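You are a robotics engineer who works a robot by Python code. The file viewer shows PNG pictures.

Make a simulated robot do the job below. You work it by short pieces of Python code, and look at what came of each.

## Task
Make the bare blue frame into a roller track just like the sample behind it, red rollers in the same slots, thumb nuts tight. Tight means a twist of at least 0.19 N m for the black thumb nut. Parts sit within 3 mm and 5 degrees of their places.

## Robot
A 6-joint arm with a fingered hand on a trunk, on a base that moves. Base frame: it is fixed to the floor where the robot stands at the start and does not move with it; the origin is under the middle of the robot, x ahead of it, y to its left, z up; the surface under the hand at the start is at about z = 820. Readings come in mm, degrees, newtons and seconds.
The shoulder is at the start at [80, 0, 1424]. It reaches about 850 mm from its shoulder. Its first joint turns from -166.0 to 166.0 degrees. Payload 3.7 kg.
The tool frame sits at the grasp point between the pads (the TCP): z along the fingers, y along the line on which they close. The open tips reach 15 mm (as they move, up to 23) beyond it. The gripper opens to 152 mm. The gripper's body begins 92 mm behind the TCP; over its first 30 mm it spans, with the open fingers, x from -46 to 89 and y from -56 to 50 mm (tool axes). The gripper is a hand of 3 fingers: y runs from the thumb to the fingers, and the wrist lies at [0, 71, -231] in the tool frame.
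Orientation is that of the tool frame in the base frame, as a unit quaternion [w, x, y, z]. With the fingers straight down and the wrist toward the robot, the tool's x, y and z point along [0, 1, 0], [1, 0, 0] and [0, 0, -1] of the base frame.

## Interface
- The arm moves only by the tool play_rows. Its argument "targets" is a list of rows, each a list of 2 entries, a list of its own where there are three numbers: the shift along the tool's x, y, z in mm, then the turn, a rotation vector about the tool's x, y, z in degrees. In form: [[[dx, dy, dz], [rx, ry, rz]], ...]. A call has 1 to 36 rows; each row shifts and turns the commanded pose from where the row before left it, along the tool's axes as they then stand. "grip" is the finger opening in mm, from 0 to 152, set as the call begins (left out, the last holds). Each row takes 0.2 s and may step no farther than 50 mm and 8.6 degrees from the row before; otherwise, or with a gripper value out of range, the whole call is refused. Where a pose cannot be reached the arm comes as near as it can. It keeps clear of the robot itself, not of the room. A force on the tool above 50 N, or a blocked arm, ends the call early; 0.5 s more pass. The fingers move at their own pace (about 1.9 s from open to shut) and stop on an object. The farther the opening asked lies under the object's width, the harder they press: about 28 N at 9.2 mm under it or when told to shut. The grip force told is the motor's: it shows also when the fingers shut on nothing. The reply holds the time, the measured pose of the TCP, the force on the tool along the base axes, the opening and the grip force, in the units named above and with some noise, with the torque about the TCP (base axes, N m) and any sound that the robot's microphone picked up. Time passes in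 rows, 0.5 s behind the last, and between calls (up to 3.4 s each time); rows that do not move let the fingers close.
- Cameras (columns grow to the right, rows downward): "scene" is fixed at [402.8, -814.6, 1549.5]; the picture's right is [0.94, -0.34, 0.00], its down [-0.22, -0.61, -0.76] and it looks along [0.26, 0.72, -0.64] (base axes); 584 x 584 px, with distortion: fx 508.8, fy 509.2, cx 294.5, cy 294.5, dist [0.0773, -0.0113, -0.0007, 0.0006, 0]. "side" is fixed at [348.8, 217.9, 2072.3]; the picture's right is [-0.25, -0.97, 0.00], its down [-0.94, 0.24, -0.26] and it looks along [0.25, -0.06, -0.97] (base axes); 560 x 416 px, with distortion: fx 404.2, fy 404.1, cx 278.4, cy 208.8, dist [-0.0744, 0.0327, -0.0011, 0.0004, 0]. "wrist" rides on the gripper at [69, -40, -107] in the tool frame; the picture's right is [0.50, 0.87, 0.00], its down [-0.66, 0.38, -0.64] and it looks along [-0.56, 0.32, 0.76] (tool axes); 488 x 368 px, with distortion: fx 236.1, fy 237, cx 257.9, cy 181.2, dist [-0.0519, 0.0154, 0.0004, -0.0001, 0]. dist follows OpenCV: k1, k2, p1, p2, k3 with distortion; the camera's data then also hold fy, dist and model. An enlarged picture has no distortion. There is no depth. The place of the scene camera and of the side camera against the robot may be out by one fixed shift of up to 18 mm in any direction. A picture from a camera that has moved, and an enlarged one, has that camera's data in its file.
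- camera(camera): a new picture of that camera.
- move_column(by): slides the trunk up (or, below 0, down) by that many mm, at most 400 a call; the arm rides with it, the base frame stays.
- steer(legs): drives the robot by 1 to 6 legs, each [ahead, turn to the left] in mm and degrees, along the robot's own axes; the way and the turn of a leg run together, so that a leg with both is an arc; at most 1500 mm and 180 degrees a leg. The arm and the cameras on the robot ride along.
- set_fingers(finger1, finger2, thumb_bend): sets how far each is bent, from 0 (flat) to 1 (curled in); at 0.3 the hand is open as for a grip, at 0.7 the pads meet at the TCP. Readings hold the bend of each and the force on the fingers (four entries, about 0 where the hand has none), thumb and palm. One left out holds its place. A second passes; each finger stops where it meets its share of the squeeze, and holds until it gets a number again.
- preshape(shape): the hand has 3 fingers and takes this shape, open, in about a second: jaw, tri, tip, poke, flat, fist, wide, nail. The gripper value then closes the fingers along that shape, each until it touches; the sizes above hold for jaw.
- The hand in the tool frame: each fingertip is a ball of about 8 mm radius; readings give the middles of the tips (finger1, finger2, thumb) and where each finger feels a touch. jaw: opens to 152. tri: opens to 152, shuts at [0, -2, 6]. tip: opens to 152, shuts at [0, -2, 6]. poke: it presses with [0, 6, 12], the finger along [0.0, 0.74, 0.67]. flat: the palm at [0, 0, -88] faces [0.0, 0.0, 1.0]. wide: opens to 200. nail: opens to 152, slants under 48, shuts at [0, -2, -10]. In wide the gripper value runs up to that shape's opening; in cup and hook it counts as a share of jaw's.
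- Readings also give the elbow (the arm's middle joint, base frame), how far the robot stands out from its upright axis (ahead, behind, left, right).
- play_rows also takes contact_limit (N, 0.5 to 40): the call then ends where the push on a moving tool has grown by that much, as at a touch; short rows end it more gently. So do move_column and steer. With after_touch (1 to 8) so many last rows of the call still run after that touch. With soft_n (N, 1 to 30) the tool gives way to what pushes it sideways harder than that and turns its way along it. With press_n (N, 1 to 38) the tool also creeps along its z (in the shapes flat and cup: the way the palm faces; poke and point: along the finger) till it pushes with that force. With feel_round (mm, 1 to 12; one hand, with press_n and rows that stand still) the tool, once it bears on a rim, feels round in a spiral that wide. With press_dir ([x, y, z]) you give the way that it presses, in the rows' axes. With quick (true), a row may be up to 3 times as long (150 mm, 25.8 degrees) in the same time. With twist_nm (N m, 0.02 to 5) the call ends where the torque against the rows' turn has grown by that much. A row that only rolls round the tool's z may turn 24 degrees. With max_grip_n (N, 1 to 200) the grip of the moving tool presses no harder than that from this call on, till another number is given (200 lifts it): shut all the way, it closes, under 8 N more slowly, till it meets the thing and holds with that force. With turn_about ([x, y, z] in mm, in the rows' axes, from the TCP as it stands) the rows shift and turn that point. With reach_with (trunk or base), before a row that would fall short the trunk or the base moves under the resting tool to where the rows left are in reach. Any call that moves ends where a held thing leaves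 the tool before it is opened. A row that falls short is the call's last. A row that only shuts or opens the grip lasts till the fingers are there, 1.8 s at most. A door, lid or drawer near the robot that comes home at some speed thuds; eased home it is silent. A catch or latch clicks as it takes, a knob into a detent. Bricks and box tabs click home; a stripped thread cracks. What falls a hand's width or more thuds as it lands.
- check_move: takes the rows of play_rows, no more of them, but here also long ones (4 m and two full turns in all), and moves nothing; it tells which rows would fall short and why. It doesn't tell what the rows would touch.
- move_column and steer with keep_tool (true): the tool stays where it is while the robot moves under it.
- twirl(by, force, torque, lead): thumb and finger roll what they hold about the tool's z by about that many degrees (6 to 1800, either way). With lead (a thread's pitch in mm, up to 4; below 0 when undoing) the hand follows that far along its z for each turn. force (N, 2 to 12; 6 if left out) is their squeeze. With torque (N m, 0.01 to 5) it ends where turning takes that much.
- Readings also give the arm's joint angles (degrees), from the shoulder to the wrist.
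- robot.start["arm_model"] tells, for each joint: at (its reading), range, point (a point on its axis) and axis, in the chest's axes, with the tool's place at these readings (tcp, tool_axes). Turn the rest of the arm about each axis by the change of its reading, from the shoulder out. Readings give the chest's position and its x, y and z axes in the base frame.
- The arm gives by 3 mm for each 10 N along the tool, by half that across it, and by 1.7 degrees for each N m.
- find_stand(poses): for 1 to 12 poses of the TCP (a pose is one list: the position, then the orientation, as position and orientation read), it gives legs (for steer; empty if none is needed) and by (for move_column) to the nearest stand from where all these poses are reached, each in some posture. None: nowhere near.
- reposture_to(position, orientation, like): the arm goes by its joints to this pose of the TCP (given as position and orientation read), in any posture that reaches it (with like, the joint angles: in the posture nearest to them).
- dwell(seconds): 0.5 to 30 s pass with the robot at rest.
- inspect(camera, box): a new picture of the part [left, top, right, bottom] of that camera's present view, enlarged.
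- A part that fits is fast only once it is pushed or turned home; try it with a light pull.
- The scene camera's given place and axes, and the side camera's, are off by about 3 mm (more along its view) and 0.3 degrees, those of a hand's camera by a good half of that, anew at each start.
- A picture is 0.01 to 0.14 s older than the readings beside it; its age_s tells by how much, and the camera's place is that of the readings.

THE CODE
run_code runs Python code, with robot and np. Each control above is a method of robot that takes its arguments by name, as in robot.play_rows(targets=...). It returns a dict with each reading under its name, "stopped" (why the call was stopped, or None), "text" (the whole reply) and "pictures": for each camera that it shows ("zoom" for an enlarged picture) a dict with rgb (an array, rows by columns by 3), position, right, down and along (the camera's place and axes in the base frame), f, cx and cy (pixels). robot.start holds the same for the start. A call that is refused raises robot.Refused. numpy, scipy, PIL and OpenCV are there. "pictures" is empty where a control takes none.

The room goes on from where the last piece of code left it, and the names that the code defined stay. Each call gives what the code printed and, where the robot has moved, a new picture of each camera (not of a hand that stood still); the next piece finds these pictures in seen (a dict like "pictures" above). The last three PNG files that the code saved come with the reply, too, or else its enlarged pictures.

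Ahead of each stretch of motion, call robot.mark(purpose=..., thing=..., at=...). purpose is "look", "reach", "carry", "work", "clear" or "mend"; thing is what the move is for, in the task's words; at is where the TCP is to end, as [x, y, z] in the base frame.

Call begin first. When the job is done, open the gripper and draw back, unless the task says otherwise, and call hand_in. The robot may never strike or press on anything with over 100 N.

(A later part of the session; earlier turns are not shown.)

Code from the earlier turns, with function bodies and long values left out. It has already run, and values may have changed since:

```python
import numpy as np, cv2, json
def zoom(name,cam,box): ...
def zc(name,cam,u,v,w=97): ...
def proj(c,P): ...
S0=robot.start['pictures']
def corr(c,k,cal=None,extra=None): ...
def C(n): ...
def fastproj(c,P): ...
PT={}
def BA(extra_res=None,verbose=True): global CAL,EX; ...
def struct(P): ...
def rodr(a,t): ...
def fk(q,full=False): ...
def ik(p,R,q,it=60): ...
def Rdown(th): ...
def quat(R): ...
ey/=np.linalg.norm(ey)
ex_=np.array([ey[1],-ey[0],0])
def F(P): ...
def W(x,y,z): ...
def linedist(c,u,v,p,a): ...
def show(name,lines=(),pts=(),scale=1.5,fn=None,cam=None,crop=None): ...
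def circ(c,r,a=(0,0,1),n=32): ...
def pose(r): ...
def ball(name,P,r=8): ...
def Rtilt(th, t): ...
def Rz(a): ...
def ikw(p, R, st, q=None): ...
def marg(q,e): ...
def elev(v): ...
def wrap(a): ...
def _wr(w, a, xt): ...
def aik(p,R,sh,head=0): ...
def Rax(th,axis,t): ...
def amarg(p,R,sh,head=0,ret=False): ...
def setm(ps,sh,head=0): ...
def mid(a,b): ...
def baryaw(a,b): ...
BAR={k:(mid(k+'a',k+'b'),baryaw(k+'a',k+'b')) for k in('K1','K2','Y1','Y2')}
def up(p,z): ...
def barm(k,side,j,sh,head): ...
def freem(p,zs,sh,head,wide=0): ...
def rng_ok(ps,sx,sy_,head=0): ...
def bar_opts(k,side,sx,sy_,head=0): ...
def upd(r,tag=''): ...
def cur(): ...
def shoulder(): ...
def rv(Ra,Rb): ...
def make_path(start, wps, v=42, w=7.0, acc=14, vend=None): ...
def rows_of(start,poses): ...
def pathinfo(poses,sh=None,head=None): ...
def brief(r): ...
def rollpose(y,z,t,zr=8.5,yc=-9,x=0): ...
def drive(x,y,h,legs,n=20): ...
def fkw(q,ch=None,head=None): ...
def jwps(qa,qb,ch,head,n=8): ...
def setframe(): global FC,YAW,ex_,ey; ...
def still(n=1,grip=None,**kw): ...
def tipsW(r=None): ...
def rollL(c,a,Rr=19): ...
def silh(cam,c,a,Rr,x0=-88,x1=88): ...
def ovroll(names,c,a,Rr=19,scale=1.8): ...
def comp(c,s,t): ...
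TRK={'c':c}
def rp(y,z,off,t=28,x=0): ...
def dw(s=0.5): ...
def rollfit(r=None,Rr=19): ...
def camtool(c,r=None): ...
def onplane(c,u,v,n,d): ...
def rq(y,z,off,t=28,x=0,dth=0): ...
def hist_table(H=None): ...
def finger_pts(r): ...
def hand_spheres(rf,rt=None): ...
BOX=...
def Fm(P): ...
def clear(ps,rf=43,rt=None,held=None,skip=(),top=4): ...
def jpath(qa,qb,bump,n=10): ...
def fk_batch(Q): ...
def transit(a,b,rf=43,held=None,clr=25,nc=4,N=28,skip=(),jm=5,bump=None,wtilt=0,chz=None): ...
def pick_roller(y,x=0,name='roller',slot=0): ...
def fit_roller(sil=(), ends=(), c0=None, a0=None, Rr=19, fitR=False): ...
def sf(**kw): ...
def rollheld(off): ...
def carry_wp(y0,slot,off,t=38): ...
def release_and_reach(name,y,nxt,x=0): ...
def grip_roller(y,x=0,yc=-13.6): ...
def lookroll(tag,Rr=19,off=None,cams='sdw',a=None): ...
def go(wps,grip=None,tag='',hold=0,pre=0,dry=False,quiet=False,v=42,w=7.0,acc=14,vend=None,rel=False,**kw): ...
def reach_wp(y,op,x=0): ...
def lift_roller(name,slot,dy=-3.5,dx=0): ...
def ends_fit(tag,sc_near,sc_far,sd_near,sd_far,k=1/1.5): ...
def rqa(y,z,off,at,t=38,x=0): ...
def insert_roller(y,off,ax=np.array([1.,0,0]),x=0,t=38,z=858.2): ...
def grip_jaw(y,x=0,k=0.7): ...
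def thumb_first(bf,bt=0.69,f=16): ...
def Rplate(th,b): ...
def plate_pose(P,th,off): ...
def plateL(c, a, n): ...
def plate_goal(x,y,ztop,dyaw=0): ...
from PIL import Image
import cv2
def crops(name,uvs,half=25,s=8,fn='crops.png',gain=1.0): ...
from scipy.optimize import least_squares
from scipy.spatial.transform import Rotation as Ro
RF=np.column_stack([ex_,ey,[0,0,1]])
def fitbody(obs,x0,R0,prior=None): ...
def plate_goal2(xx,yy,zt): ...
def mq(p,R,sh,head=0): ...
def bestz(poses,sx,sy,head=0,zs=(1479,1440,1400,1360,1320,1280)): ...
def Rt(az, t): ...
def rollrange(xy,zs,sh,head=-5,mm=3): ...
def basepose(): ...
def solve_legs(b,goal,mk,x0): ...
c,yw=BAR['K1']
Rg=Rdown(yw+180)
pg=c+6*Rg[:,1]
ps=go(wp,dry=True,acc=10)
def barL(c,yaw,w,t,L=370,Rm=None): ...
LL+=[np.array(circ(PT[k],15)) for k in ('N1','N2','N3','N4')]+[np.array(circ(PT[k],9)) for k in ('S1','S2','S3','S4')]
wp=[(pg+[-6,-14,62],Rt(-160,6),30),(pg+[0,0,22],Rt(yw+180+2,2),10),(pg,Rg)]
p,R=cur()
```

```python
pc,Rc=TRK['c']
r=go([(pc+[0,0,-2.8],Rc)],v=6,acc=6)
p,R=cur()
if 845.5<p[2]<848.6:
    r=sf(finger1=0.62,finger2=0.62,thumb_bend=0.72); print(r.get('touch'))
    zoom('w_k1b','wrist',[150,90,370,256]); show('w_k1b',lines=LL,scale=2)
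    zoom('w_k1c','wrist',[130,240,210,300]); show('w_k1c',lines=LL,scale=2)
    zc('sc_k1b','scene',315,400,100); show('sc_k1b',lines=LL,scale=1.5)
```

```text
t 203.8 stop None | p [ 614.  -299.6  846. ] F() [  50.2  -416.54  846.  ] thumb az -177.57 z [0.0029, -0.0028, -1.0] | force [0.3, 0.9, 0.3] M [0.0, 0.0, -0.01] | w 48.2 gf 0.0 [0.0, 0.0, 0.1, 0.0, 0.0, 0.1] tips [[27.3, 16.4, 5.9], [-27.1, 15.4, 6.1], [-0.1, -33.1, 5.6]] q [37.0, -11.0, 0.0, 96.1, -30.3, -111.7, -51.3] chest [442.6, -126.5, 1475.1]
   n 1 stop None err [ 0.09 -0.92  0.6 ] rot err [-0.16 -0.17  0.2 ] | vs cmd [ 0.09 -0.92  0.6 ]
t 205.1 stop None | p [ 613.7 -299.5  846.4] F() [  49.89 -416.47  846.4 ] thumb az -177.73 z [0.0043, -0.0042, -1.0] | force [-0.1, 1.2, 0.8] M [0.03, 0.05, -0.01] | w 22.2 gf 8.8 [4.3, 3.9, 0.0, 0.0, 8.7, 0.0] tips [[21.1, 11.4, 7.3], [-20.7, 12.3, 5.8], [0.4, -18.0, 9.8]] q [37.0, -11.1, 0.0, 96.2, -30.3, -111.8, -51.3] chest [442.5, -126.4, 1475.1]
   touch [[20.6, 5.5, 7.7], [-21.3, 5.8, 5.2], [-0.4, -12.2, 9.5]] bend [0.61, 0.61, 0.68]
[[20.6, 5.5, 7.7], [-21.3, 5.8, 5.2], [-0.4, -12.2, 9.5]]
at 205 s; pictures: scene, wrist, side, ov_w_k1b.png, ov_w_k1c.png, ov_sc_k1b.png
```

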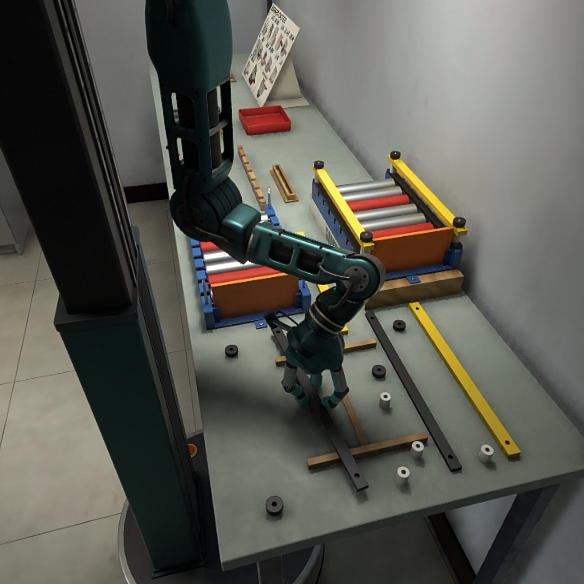

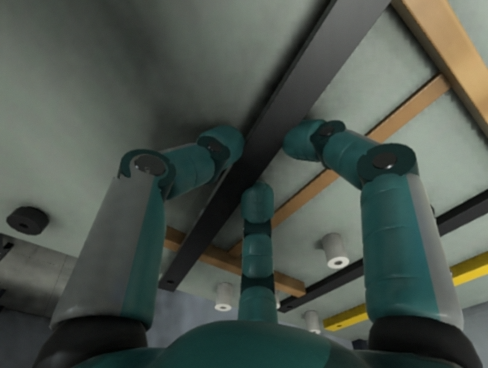

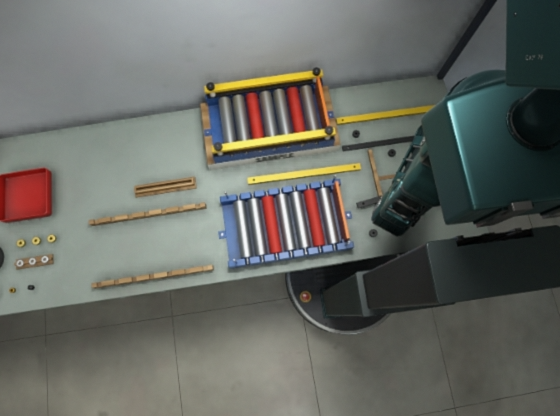

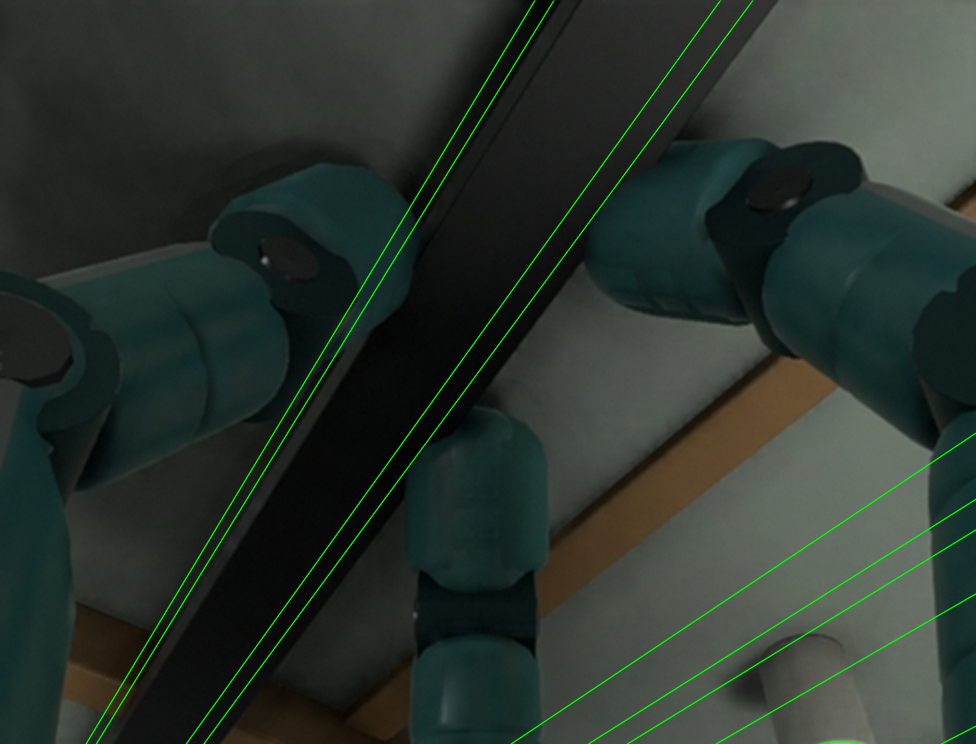

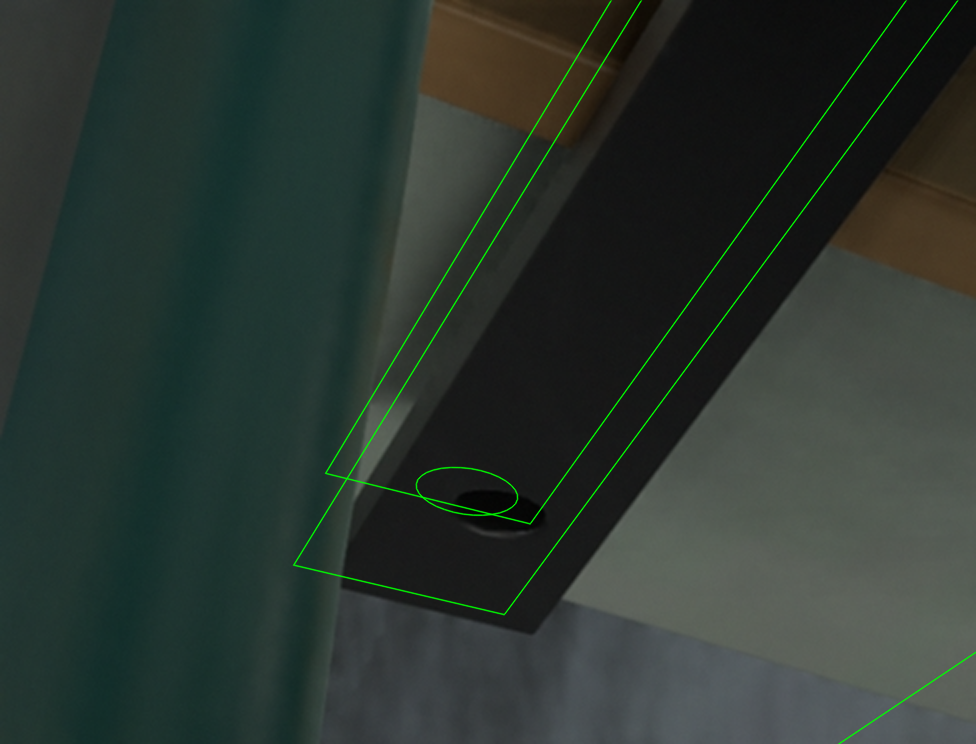

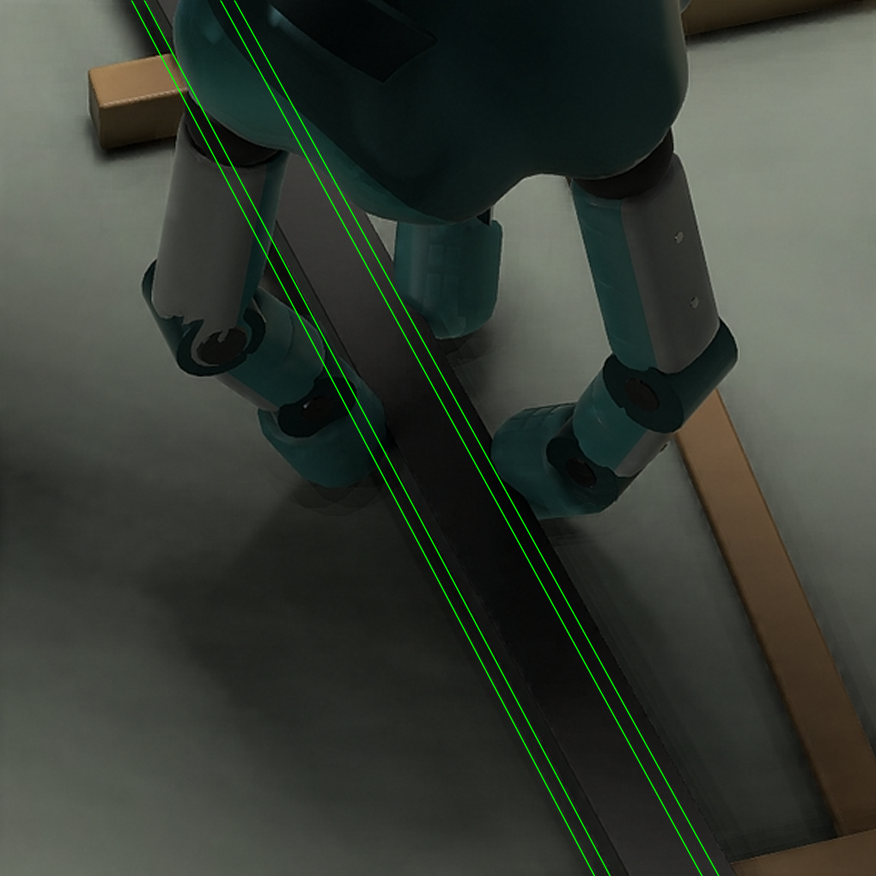

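```python
pc,Rc=TRK['c']
robot.mark(purpose='carry',thing='black bar',at=[round(float(v),1) for v in W(98,0,884)])
R1=Rt(yw+180+1,3)
r=go([(pc+[0,0,8],Rc,4),(pc+[0,0,22],R1)],v=10,acc=6,hold=1); print(r.get('touch'))
zoom('w_k1d','wrist',[150,90,370,256]); zoom('w_k1e','wrist',[130,240,210,300]); zoom('w_k1f','wrist',[290,0,410,90])
zc('sc_k1d','scene',355,468,50); zc('sc_k1e','scene',280,325,50)
```

```text
t 206.2 stop None | p [ 613.2 -299.8  866.8] F() [  49.42 -416.81  866.8 ] thumb az -176.67 z [0.0523, 0.0001, -0.9986] | force [-0.2, 0.0, -1.0] M [-0.02, 0.01, 0.01] | w 21.4 gf 8.7 [4.6, 4.8, 0.0, 0.1, 9.3, 0.1] tips [[21.0, 12.4, 6.3], [-20.9, 11.6, 7.1], [0.4, -18.0, 9.8]] q [39.3, -13.1, 0.0, 103.2, -30.1, -112.7, -56.2] chest [442.4, -126.4, 1475.1]
   n 5 stop None err [-0.71 -1.12 -0.6 ] rot err [-0.17 -0.    0.09] | vs cmd [-0.71 -1.12 -0.6 ]
[[21.3, 6.2, 6.3], [-21.2, 5.9, 6.5], [0.1, -11.9, 9.3]]
at 206 s; pictures: scene, wrist, side, 344_zoom.png, 345_zoom.png, 346_zoom.png
```

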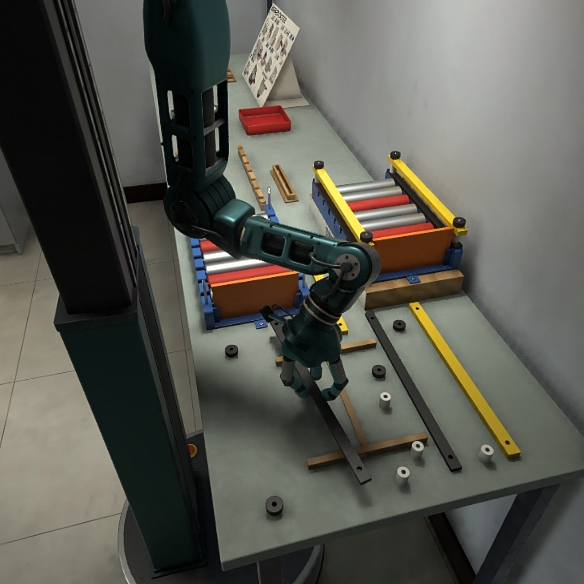

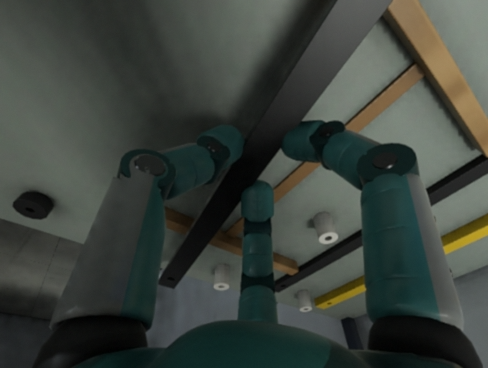

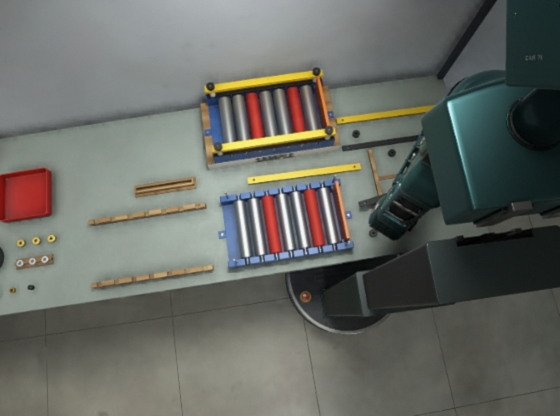

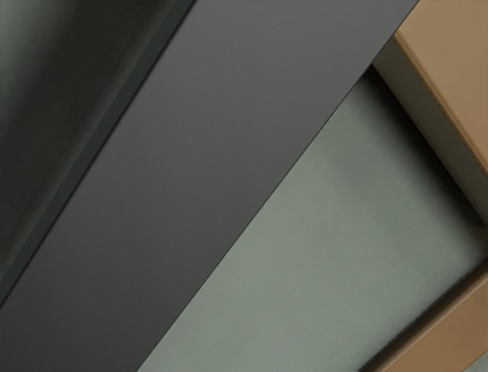

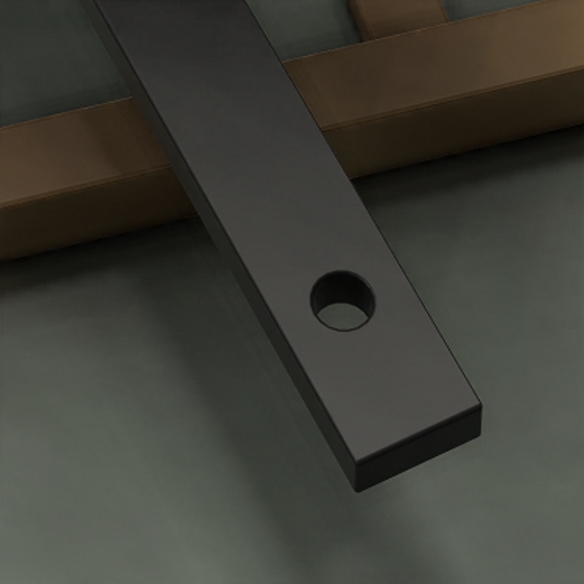

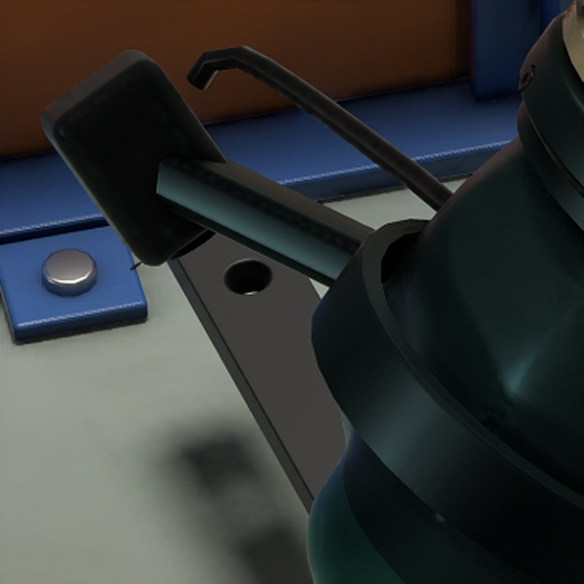

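```python
crops('w_k1e',[(250,258),(266,317),(174,293)],half=35,s=6,gain=2.2,fn='c1.png')
crops('sc_k1d',[(343,300),(357,461),(482,405),(359,493),(480,435)],half=35,s=6,gain=1.8,fn='c2.png')
crops('sc_k1e',[(248,277)],half=35,s=6,gain=1.8,fn='c3.png')
```

```text
at 206 s; pictures: c1.png, c2.png, c3.png
```

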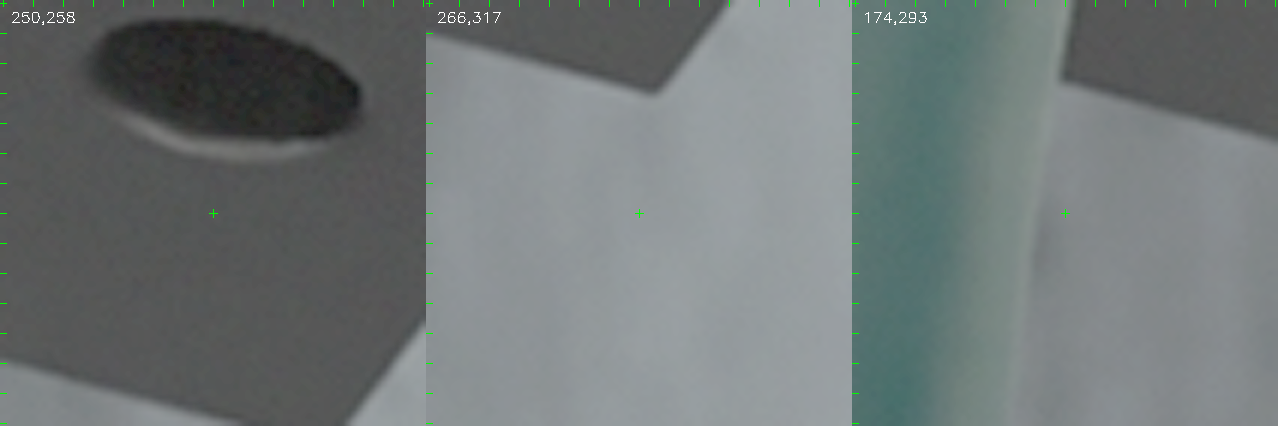

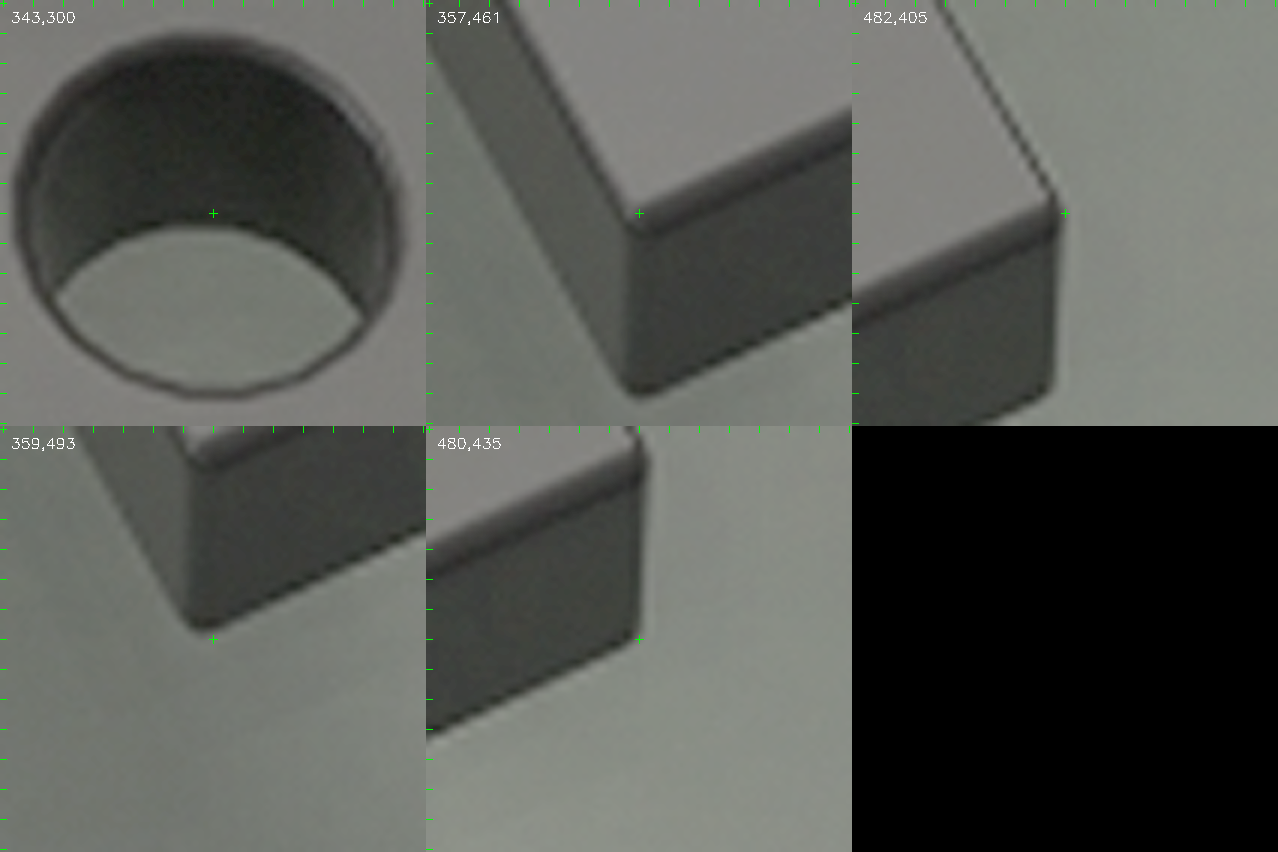

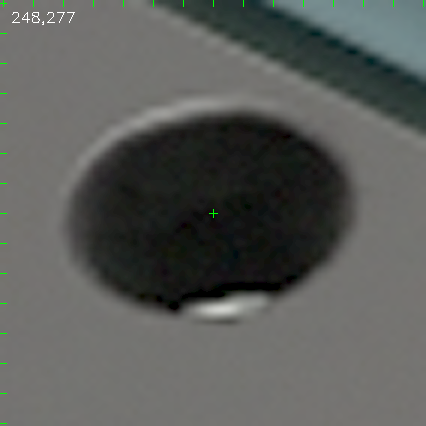

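```python
def pj(n,P): return np.array(proj(C(n),np.array(P,float))).ravel()[:2]
def fitW(obs,c0,R0,edges=(),prior=None,ws=None):
    # body pose in the base frame. obs: (pic,local,u,v); edges: (pic,localA,localB,u,v)
    def pose_(x): return c0+x[:3],R0@Ro.from_rotvec(np.radians(x[3:6])).as_matrix()
    def mmpp(n,P): c_=C(n); return np.linalg.norm(P-np.array(c_['position']))/c_['f']
    def res(x):
        c_,Rm=pose_(x); o=[]
        for n,loc,u,v in obs:
            P=c_+Rm@np.array(loc,float); o+=list((pj(n,P)-[u,v])*mmpp(n,P))
        for n,a,b,u,v in edges:
            A=c_+Rm@np.array(a,float); B=c_+Rm@np.array(b,float); a2=pj(n,A); b2=pj(n,B); d=(b2-a2)/np.linalg.norm(b2-a2)
            o.append(((u-a2[0])*d[1]-(v-a2[1])*d[0])*mmpp(n,(A+B)/2))
        if prior is not None: o+=list(prior(x))
        return np.array(o)
    s=least_squares(res,np.zeros(6)); c_,Rm=pose_(s.x); return c_,Rm,res(s.x)
p,R=cur()
c0=c+[3,0,20]
obs=[('sc_k1d',(0,-165,0),342.3,300.7),('sc_k1d',(-9,-185,0),356.3,462.5),('sc_k1d',(9,-185,0),482,404.5),('sc_k1d',(-9,-185,-8),357.3,493),('sc_k1d',(9,-185,-8),480.3,435),
('sc_k1e',(0,165,0),247.5,276.3),('w_k1e',(0,-165,0),251.3,237.3),('w_k1e',(9,-185,0),268.6,297.7)]
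edges=[('w_k1f',(9,20,0),(9,60,0),419,0),('w_k1f',(9,20,0),(9,60,0),136,371),('w_k1f',(-9,20,0),(-9,60,0),196,0),('w_k1f',(-9,20,0),(-9,60,0),0,305),('w_k1e',(9,-185,0),(-9,-185,0),173.5,271)]
cb,Rb,rs=fitW(obs,c0,Rz(yw),edges); print(cb,np.degrees(Ro.from_matrix(Rb).as_euler('yxz')),np.round(rs,2))
def inhand(cb,Rb):
    p,R=cur(); return R.T@(cb-p),R.T@Rb
BO,BR=inhand(cb,Rb); print(BO,BR)
LB=barL(cb,0,18,8,Rm=Rb)
for n in ('w_k1d','w_k1f','sc_k1d'): show(n,lines=LB,scale=1.5)
```

```text
[ 609.35 -299.2   863.67] [-5.87  1.01  3.63] [-0.57  0.02 -0.55  0.49 -0.28  0.13 -0.67  0.49 -0.17  0.16 -1.22  0.84  0.82  0.26  0.87  0.6   0.58  0.6   0.06  0.37 -0.13]
[ 0.84 -3.96  2.93] [[ 0.    1.   -0.02]
 [ 1.   -0.   -0.05]
 [-0.05 -0.02 -1.  ]]
at 206 s; pictures: ov_w_k1d.png, ov_w_k1f.png, ov_sc_k1d.png
```

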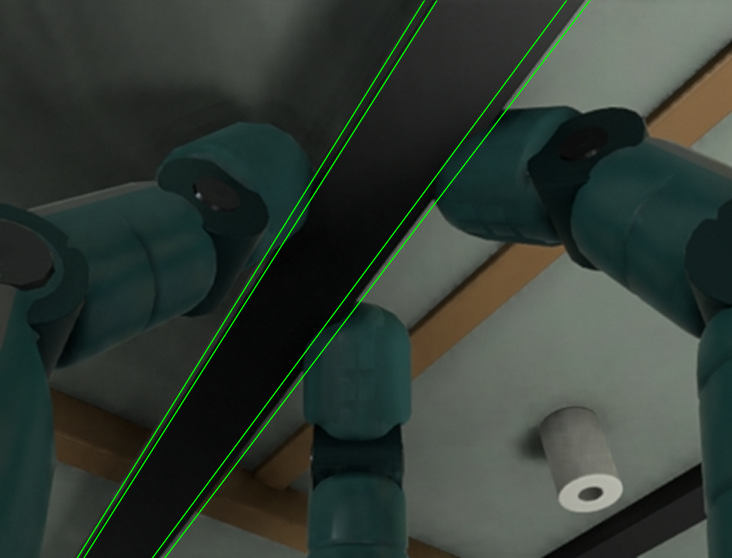

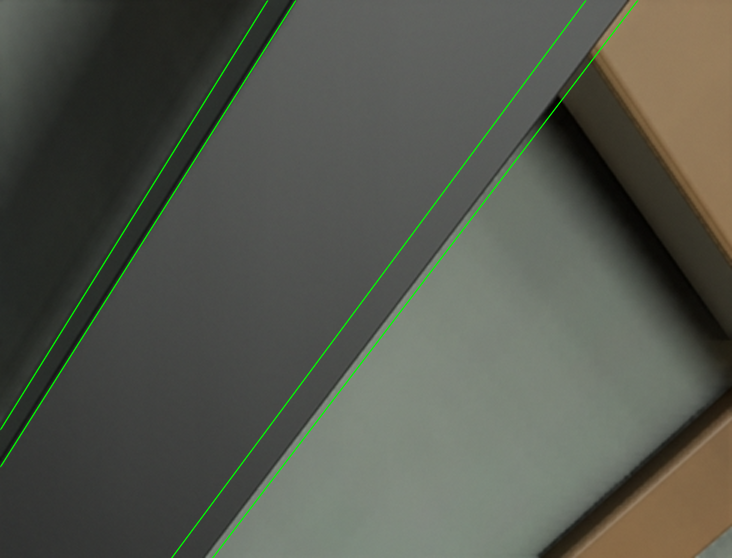

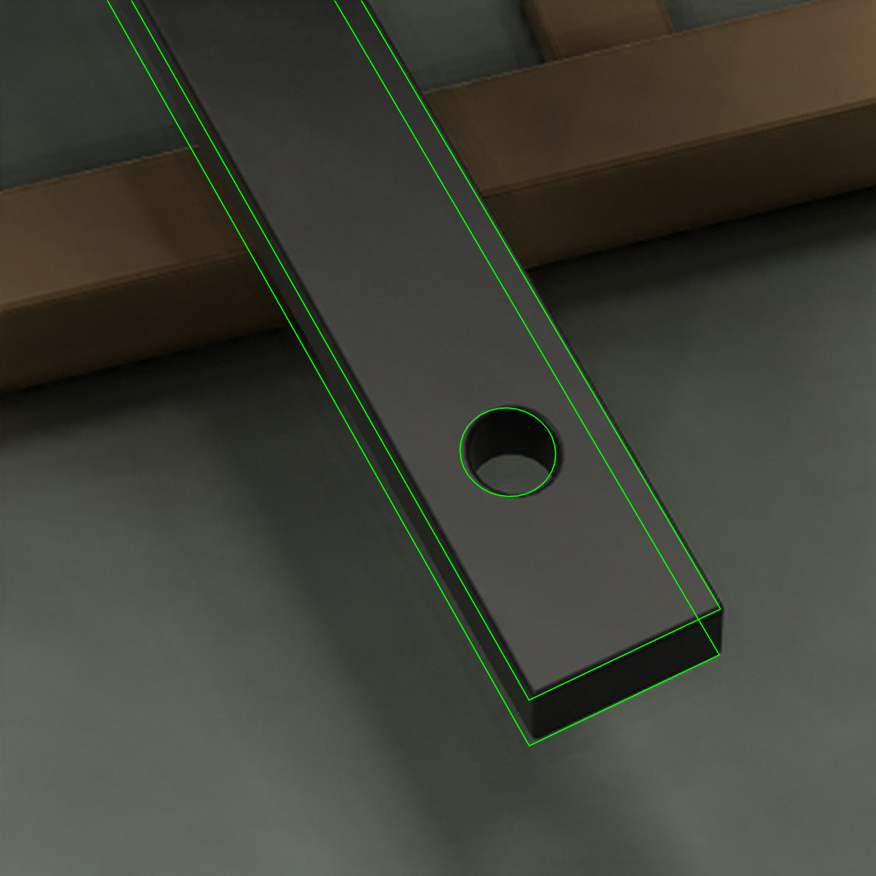

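```python
def bar_goal(side,ztop,flip,roll=0,dx=0,dy=0,dyaw=0,pitch=0):
    Rb_=RF@Rz(dyaw)@Ro.from_euler('x',pitch,degrees=True).as_matrix()@Ro.from_euler('y',roll,degrees=True).as_matrix()@(Rz(180) if flip else np.eye(3))
    Rg=Rb_@BR.T
    return W(side*101+dx,dy,ztop)-Rg@BO,Rg
def bar_held(t=8,w=18):
    return np.array([np.r_[BO+BR@np.array([0,y,-t/2]),max(w,t)/2] for y in np.linspace(-178,178,19)])
held=bar_held()
BOX['parts']=([0,-640,820],[400,-260,847])
g=bar_goal(1,945,True); print(g,mq(*g,*shoulder()))
a=TRK['c']
o=transit(a,(g[0]+[0,0,14],g[1]),rf=24,held=held,clr=20,skip=('parts',))
print(type(o),len(o))
via=o if not isinstance(o,tuple) else o[0]
for v_ in via: print(np.round(v_[0],1),round(np.degrees(np.arctan2(-v_[1][1,1],-v_[1][0,1]))),np.round(v_[1][:,2],2),round(mq(v_[0],v_[1],*shoulder())[0],1))
```

```text
(array([698.62, 111.72, 947.74]), array([[-0.09, -0.99,  0.05],
       [-1.  ,  0.1 ,  0.02],
       [-0.02, -0.05, -1.  ]])) (np.float64(18.41531969299508), array([ -76.72,   -4.53,    0.  ,  111.39,  -40.75,  -91.57, -111.63]))
<class 'list'> 12
[ 635.5 -288.9  872. ] -162 [ 0.1   0.01 -0.99] 7.0
[ 660.4 -276.9  886.3] -149 [ 0.12  0.04 -0.99] 7.2
[ 685.9 -260.4  906.8] -136 [ 0.12  0.06 -0.99] 6.6
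[ 709.1 -238.   930.6] -123 [ 0.12  0.08 -0.99] 6.9
[ 727.  -210.4  955.3] -110 [ 0.12  0.09 -0.99] 5.6
[ 738.5 -179.4  978.5] -97 [ 0.12  0.1  -0.99] 5.0
[ 744.  -146.2  998.3] -84 [ 0.13  0.11 -0.99] 5.1
[ 744.5 -111.3 1012.3] -71 [ 0.13  0.12 -0.98] 5.6
[ 740.7  -74.1 1018.3] -59 [ 0.12  0.12 -0.98] 6.6
[ 732.3  -34.2 1014.6] -47 [ 0.1   0.12 -0.99] 7.9
[ 720.4    7.1 1003.3] -35 [ 0.08  0.1  -0.99] 9.9
[707.6  48.8 987.2] -23 [ 0.06  0.07 -1.  ] 13.1
at 206 s; pictures: none, as the robot has not moved
```

```python
del BOX['parts']
for k in ('S1','S2','S3','S4'):
    f=F(PT[k]); BOX[k]=([f[0]-9,f[1]-9,820],[f[0]+9,f[1]+9,846.5])
for k in ('N1','N2','N3','N4'):
    f=F(PT[k]); BOX[k]=([f[0]-13,f[1]-13,820],[f[0]+13,f[1]+13,834.5])
for k,w_ in (('K2',9),('Y1',11),('Y2',11)):
    f=F(BAR[k][0]); BOX[k]=([f[0]-w_-3,f[1]-185,820],[f[0]+w_+3,f[1]+185,f[2]])
a2=(a[0]+[2,2,14],Rt(-172,6))
via=transit(a2,(g[0]+[-2,-8,16],g[1]),rf=24,held=held,clr=22)
wp=[(a2[0],a2[1],10)]+[(v_[0],v_[1],30) for v_ in via]+[(g[0]+[-2,-8,16],g[1],10),g]
ps=go(wp,v=30,w=7,acc=8,dry=True)
print(clear(ps,rf=24,held=held,top=8))
for p_,R_ in ps: 
    e=[F(p_+R_@(BO+BR@np.array([0,s,-8]))) for s in (-185,185)]
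    print(np.round(p_),round(mq(p_,R_,*shoulder())[0],1),np.round(e[0]),np.round(e[1]))
```

```text
n=29 margin 2.2 at row 0 q=[  39.  -14.    0.  105.  -30. -113.  -58.] maxstep 6
every row is in reach
fingertips at the last pose, as now bent (base frame): [[685.0, 92.0, 941.0], [689.0, 134.0, 940.0], [717.0, 110.0, 939.0]]
[('studB', (0.8, 28, 58)), ('studC', (0.8, 28, 42)), ('plate', (16.9, 28, 58)), ('sampleTop', (19.0, 22, 41)), ('S3', (23.4, 2, 41)), ('table', (30.0, 0, 41)), ('S2', (32.1, 4, 41)), ('S1', (40.6, 5, 45))]
[ 614. -298.  871.] 2.2 [  80. -597.  856.] [  15. -232.  864.]
[ 616. -297.  879.] 3.2 [  91. -593.  864.] [   7. -233.  872.]
[ 624. -293.  884.] 4.2 [ 115. -585.  870.] [  -0. -233.  876.]
[ 637. -288.  889.] 5.4 [ 147. -571.  876.] [  -8. -235.  880.]
[ 650. -281.  895.] 6.2 [ 179. -553.  884.] [ -15. -238.  884.]
[ 663. -274.  903.] 6.6 [ 210. -533.  893.] [ -20. -243.  891.]
[ 676. -266.  912.] 6.5 [ 238. -509.  903.] [ -24. -248.  898.]
[ 689. -257.  922.] 6.4 [ 265. -482.  914.] [ -27. -254.  906.]
[ 701. -246.  932.] 6.3 [ 288. -452.  927.] [ -28. -261.  915.]
[ 712. -233.  944.] 5.9 [ 309. -419.  940.] [ -28. -267.  925.]
[ 721. -219.  955.] 5.6 [ 325. -384.  953.] [ -28. -273.  934.]
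[ 729. -204.  967.] 5.3 [ 336. -348.  967.] [ -26. -279.  943.]
[ 734. -188.  978.] 5.1 [ 344. -310.  981.] [ -24. -284.  952.]
[ 739. -172.  988.] 5.0 [ 347. -271.  995.] [ -21. -289.  960.]
[ 741. -154.  998.] 5.0 [ 346. -232. 1007.] [ -17. -293.  967.]
[ 742. -136. 1006.] 5.2 [ 340. -192. 1017.] [ -12. -296.  973.]
[ 742. -117. 1013.] 5.5 [ 331. -153. 1026.] [  -6. -298.  978.]
[ 741.  -97. 1017.] 5.9 [ 318. -113. 1031.] [   2. -298.  982.]
[ 738.  -77. 1019.] 6.4 [ 302.  -75. 1033.] [   9. -296.  983.]
[ 734.  -55. 1018.] 7.1 [ 282.  -37. 1031.] [  18. -291.  983.]
[ 729.  -33. 1015.] 8.1 [ 259.    0. 1026.] [  27. -285.  982.]
[ 722.  -10. 1009.] 9.3 [ 233.   36. 1018.] [  37. -275.  978.]
[ 716.   13. 1001.] 10.8 [ 206.   69. 1007.] [  47. -263.  974.]
[709.  37. 992.] 12.8 [177. 100. 994.] [  58. -249.  969.]
[704.  60. 982.] 15.2 [150. 130. 980.] [  72. -232.  963.]
[700.  83. 972.] 18.1 [123. 156. 966.] [  87. -212.  958.]
[697. 101. 964.] 18.4 [104. 174. 954.] [  98. -196.  953.]
[698. 109. 953.] 18.4 [101. 182. 942.] [ 101. -188.  942.]
[699. 112. 948.] 18.4 [101. 185. 937.] [ 101. -185.  937.]
at 206 s; pictures: scene, wrist, side
```

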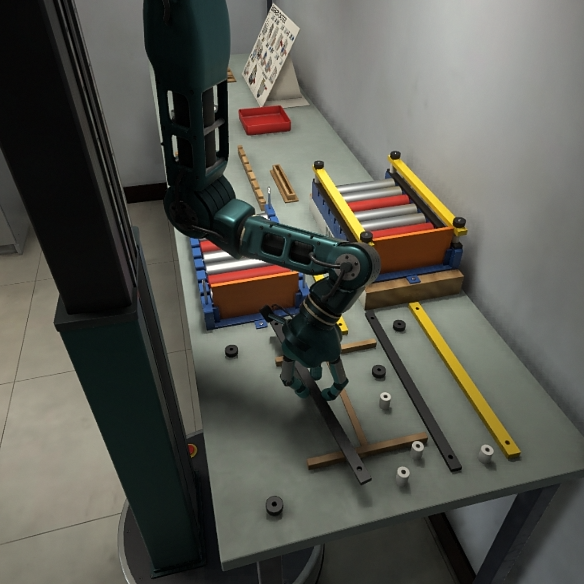

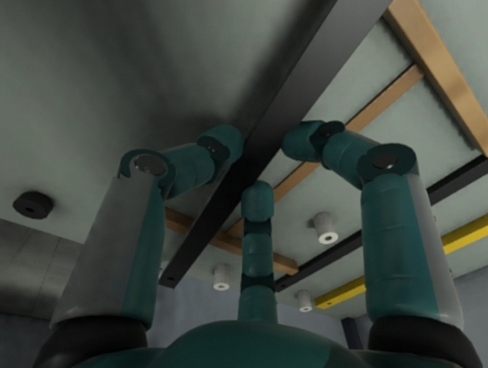

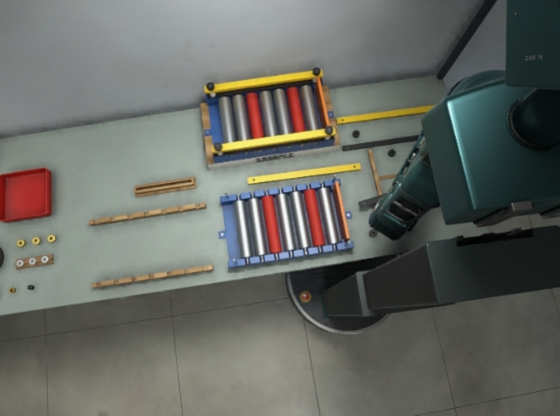

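```python
g=bar_goal(1,946.6,True)
wp=[(a2[0],a2[1],10)]+[(v_[0],v_[1],30) for v_ in via]+[(g[0]+[-2,-8,16],g[1],10),g]
r=go(wp,v=30,w=7,acc=8,hold=1); print(r.get('touch'))
def bar_now():
    p,R=cur(); return p+R@BO,R@BR
def studL(k): return [np.array(circ(np.array(PT[k+'t']),3)),np.array([PT[k+'t'],np.array(PT[k+'t'])-[0,0,60]])]
def zat(name,cam,P,w):
    c_=corr(S0[cam],cam); u,v=np.array(proj(c_,np.array(P,float))).ravel()[:2]; zc(name,cam,float(u),float(v),w)
cb,Rb=bar_now(); print([np.round(F(cb+Rb@np.array([0,s,0])),1) for s in (-165,165)])
zat('sd_B1','side',PT['Bt'],50); zat('sd_C1','side',PT['Ct'],50); zat('sc_B1','scene',PT['Bt'],50); zoom('w_C1','wrist',[130,240,210,300])
LB=barL(cb,0,18,8,Rm=Rb)+studL('B')+studL('C')
def multi(names,lines,fn='m.png',scale=1.2,gain=1.5):
    tiles=[]
    for n in names:
        show(n,lines=lines,scale=scale,fn='_t.png'); t=np.array(Image.open('_t.png').convert('RGB')); t=(255*(t/255.)**(1/gain)).astype(np.uint8)
        tiles.append(t)
    H=max(t.shape[0] for t in tiles); Wd=max(t.shape[1] for t in tiles)
    tiles=[cv2.copyMakeBorder(t,0,H-t.shape[0],0,Wd-t.shape[1],cv2.BORDER_CONSTANT) for t in tiles]
    while len(tiles)%2: tiles.append(np.zeros_like(tiles[0]))
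    import os; os.remove('_t.png')
    Image.fromarray(np.vstack([np.hstack(tiles[i:i+2]) for i in range(0,len(tiles),2)])).save(fn)
multi(['sd_B1','sd_C1','sc_B1','w_C1'],LB,scale=1)
```

```text
t 212.6 stop None | p [698.1 112.2 949.8] F() [ 96.34   1.22 949.8 ] thumb az -5.30 z [0.0476, 0.019, -0.9987] | force [0.0, 0.0, -1.0] M [0.0, 0.03, 0.0] | w 21.2 gf 8.8 [4.6, 4.6, 0.0, 0.0, 9.2, 0.1] tips [[21.0, 12.4, 6.3], [-20.9, 11.6, 7.1], [0.4, -18.0, 9.8]] q [-76.6, -4.4, 0.0, 111.5, -40.5, -91.6, -111.8] chest [442.6, -126.3, 1475.1]
   n 30 stop None err [-0.52  0.48  0.46] rot err [0.16 0.25 0.19] | vs cmd [-0.52  0.48  0.46]
[[20.5, 5.8, 5.6], [-21.3, 5.5, 6.5], [-0.2, -11.8, 8.8]]
[array([ 99.9, 165.4, 947.4]), array([ 101. , -164.5,  946.7])]
at 213 s; pictures: scene, wrist, side, m.png
```

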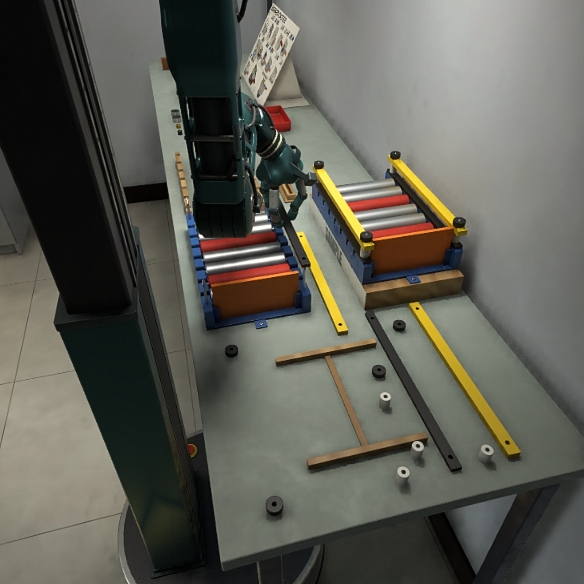

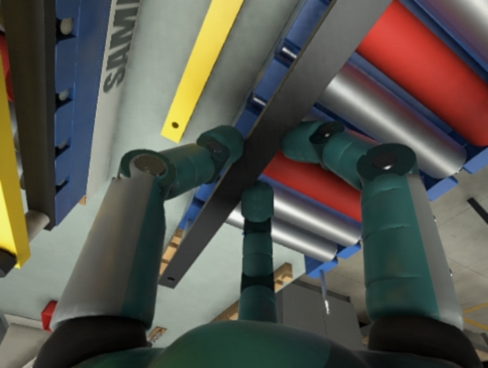

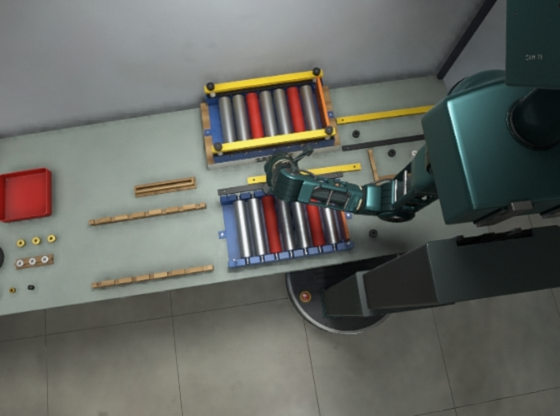

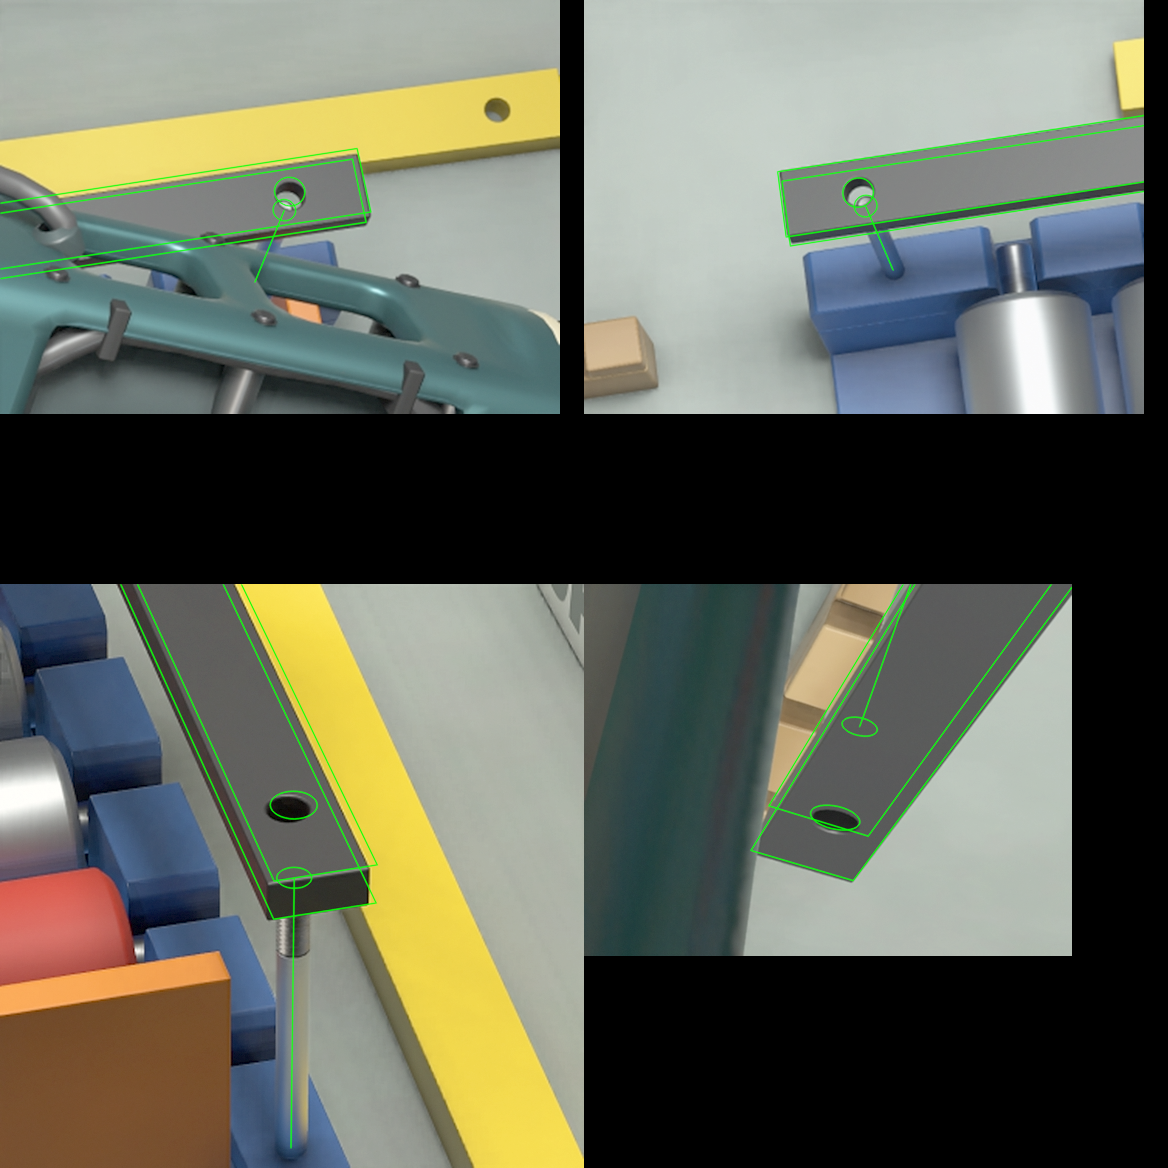

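```python
crops('sd_B1',[(290,194)],half=25,s=8,gain=1.8,fn='c1.png'); crops('sd_C1',[(274,192)],half=25,s=8,gain=1.8,fn='c2.png'); crops('sc_B1',[(289,224)],half=30,s=7,gain=2,fn='c3.png')
obs=[('sd_B1',(0,165,0),290,194),('sd_C1',(0,-165,0),274.5,192),('sc_B1',(0,165,0),289,224),('w_C1',(0,-165,0),251.3,237)]
cb2,Rb2,rs=fitW(obs,cb,Rb,prior=lambda x:[x[4]*0.5]); print(np.round(rs,2))
def holes(cb,Rb,t=8): return [np.round(F(cb+Rb@np.array([0,s,-t])),2) for s in (-165,165)]
print(holes(cb2,Rb2)); print({k:np.round(F(PT[k+'t']),2) for k in 'ABCD'})
```

```text
[ 0.07  0.05 -0.07  0.03  0.06 -0.01 -0.02 -0.01 -0.  ]
[array([ 99.6 , 165.29, 940.06]), array([ 100.21, -164.71,  938.22])]
{'A': array([-100.95, -165.3 ,  931.61]), 'B': array([ 101.04, -165.22,  931.7 ]), 'C': array([101.16, 165.35, 931.49]), 'D': array([-100.88,  164.78,  931.56])}
at 213 s; pictures: c1.png, c2.png, c3.png
```

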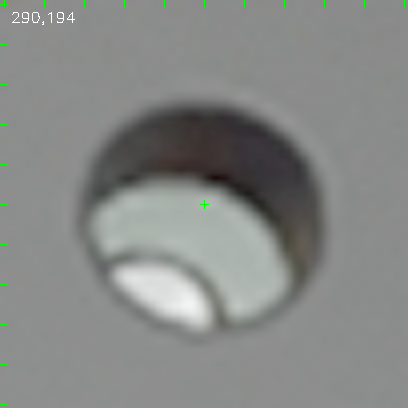

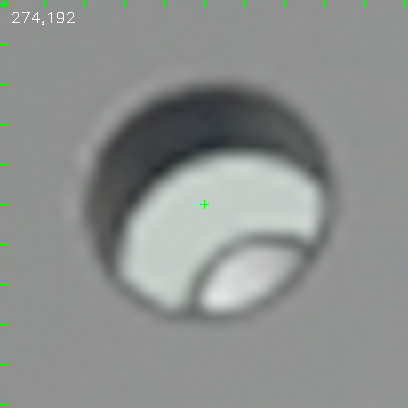

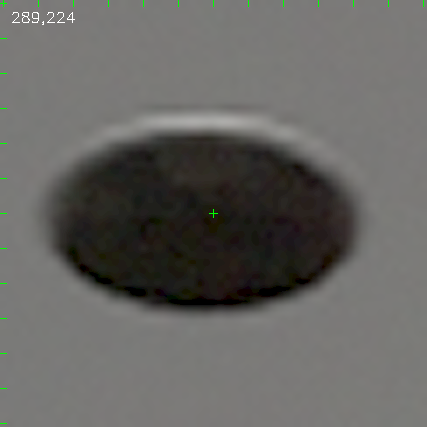

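```python
BO,BR=inhand(cb2,Rb2)
pc,Rc=TRK['c']
d=1.3*ex_-0.2*ey
r=go([(pc+d+[0,0,-3],Rc,2),(pc+d+[0,0,-14],Rc)],v=5,acc=5,contact_limit=3,hold=1); print(r.get('touch'))
cb,Rb=bar_now(); print(holes(cb,Rb))
zat('sd_B2','side',PT['Bt'],50); zat('sd_C2','side',PT['Ct'],50); zat('sc_B2','scene',PT['Bt'],50); zoom('w_C2','wrist',[130,240,210,300])
LB=barL(cb,0,18,8,Rm=Rb)
multi(['sd_B2','sd_C2','sc_B2','w_C2'],LB,scale=1)
```

```text
t 213.8 stop None | p [699.9 111.2 935.6] F() [ 98.22   0.39 935.6 ] thumb az -5.30 z [0.0476, 0.019, -0.9987] | force [1.2, 0.6, 0.0] M [0.01, -0.01, -0.01] | w 21.2 gf 9.1 [4.6, 4.7, 0.1, 0.0, 9.2, 0.0] tips [[21.0, 12.4, 6.3], [-20.9, 11.6, 7.1], [0.4, -18.0, 9.8]] q [-76.3, -4.8, 0.0, 108.9, -40.4, -89.0, -110.1] chest [442.7, -126.3, 1475.1]
   n 5 stop None err [ 0.01 -0.2   0.26] rot err [0.16 0.25 0.19] | vs cmd [ 0.01 -0.2   0.26]
[[20.9, 6.1, 5.4], [-21.3, 6.0, 6.0], [-0.1, -11.5, 8.7]]
[array([101.48, 164.46, 925.86]), array([ 102.1 , -165.54,  924.02])]
at 214 s; pictures: scene, wrist, side, m.png
```

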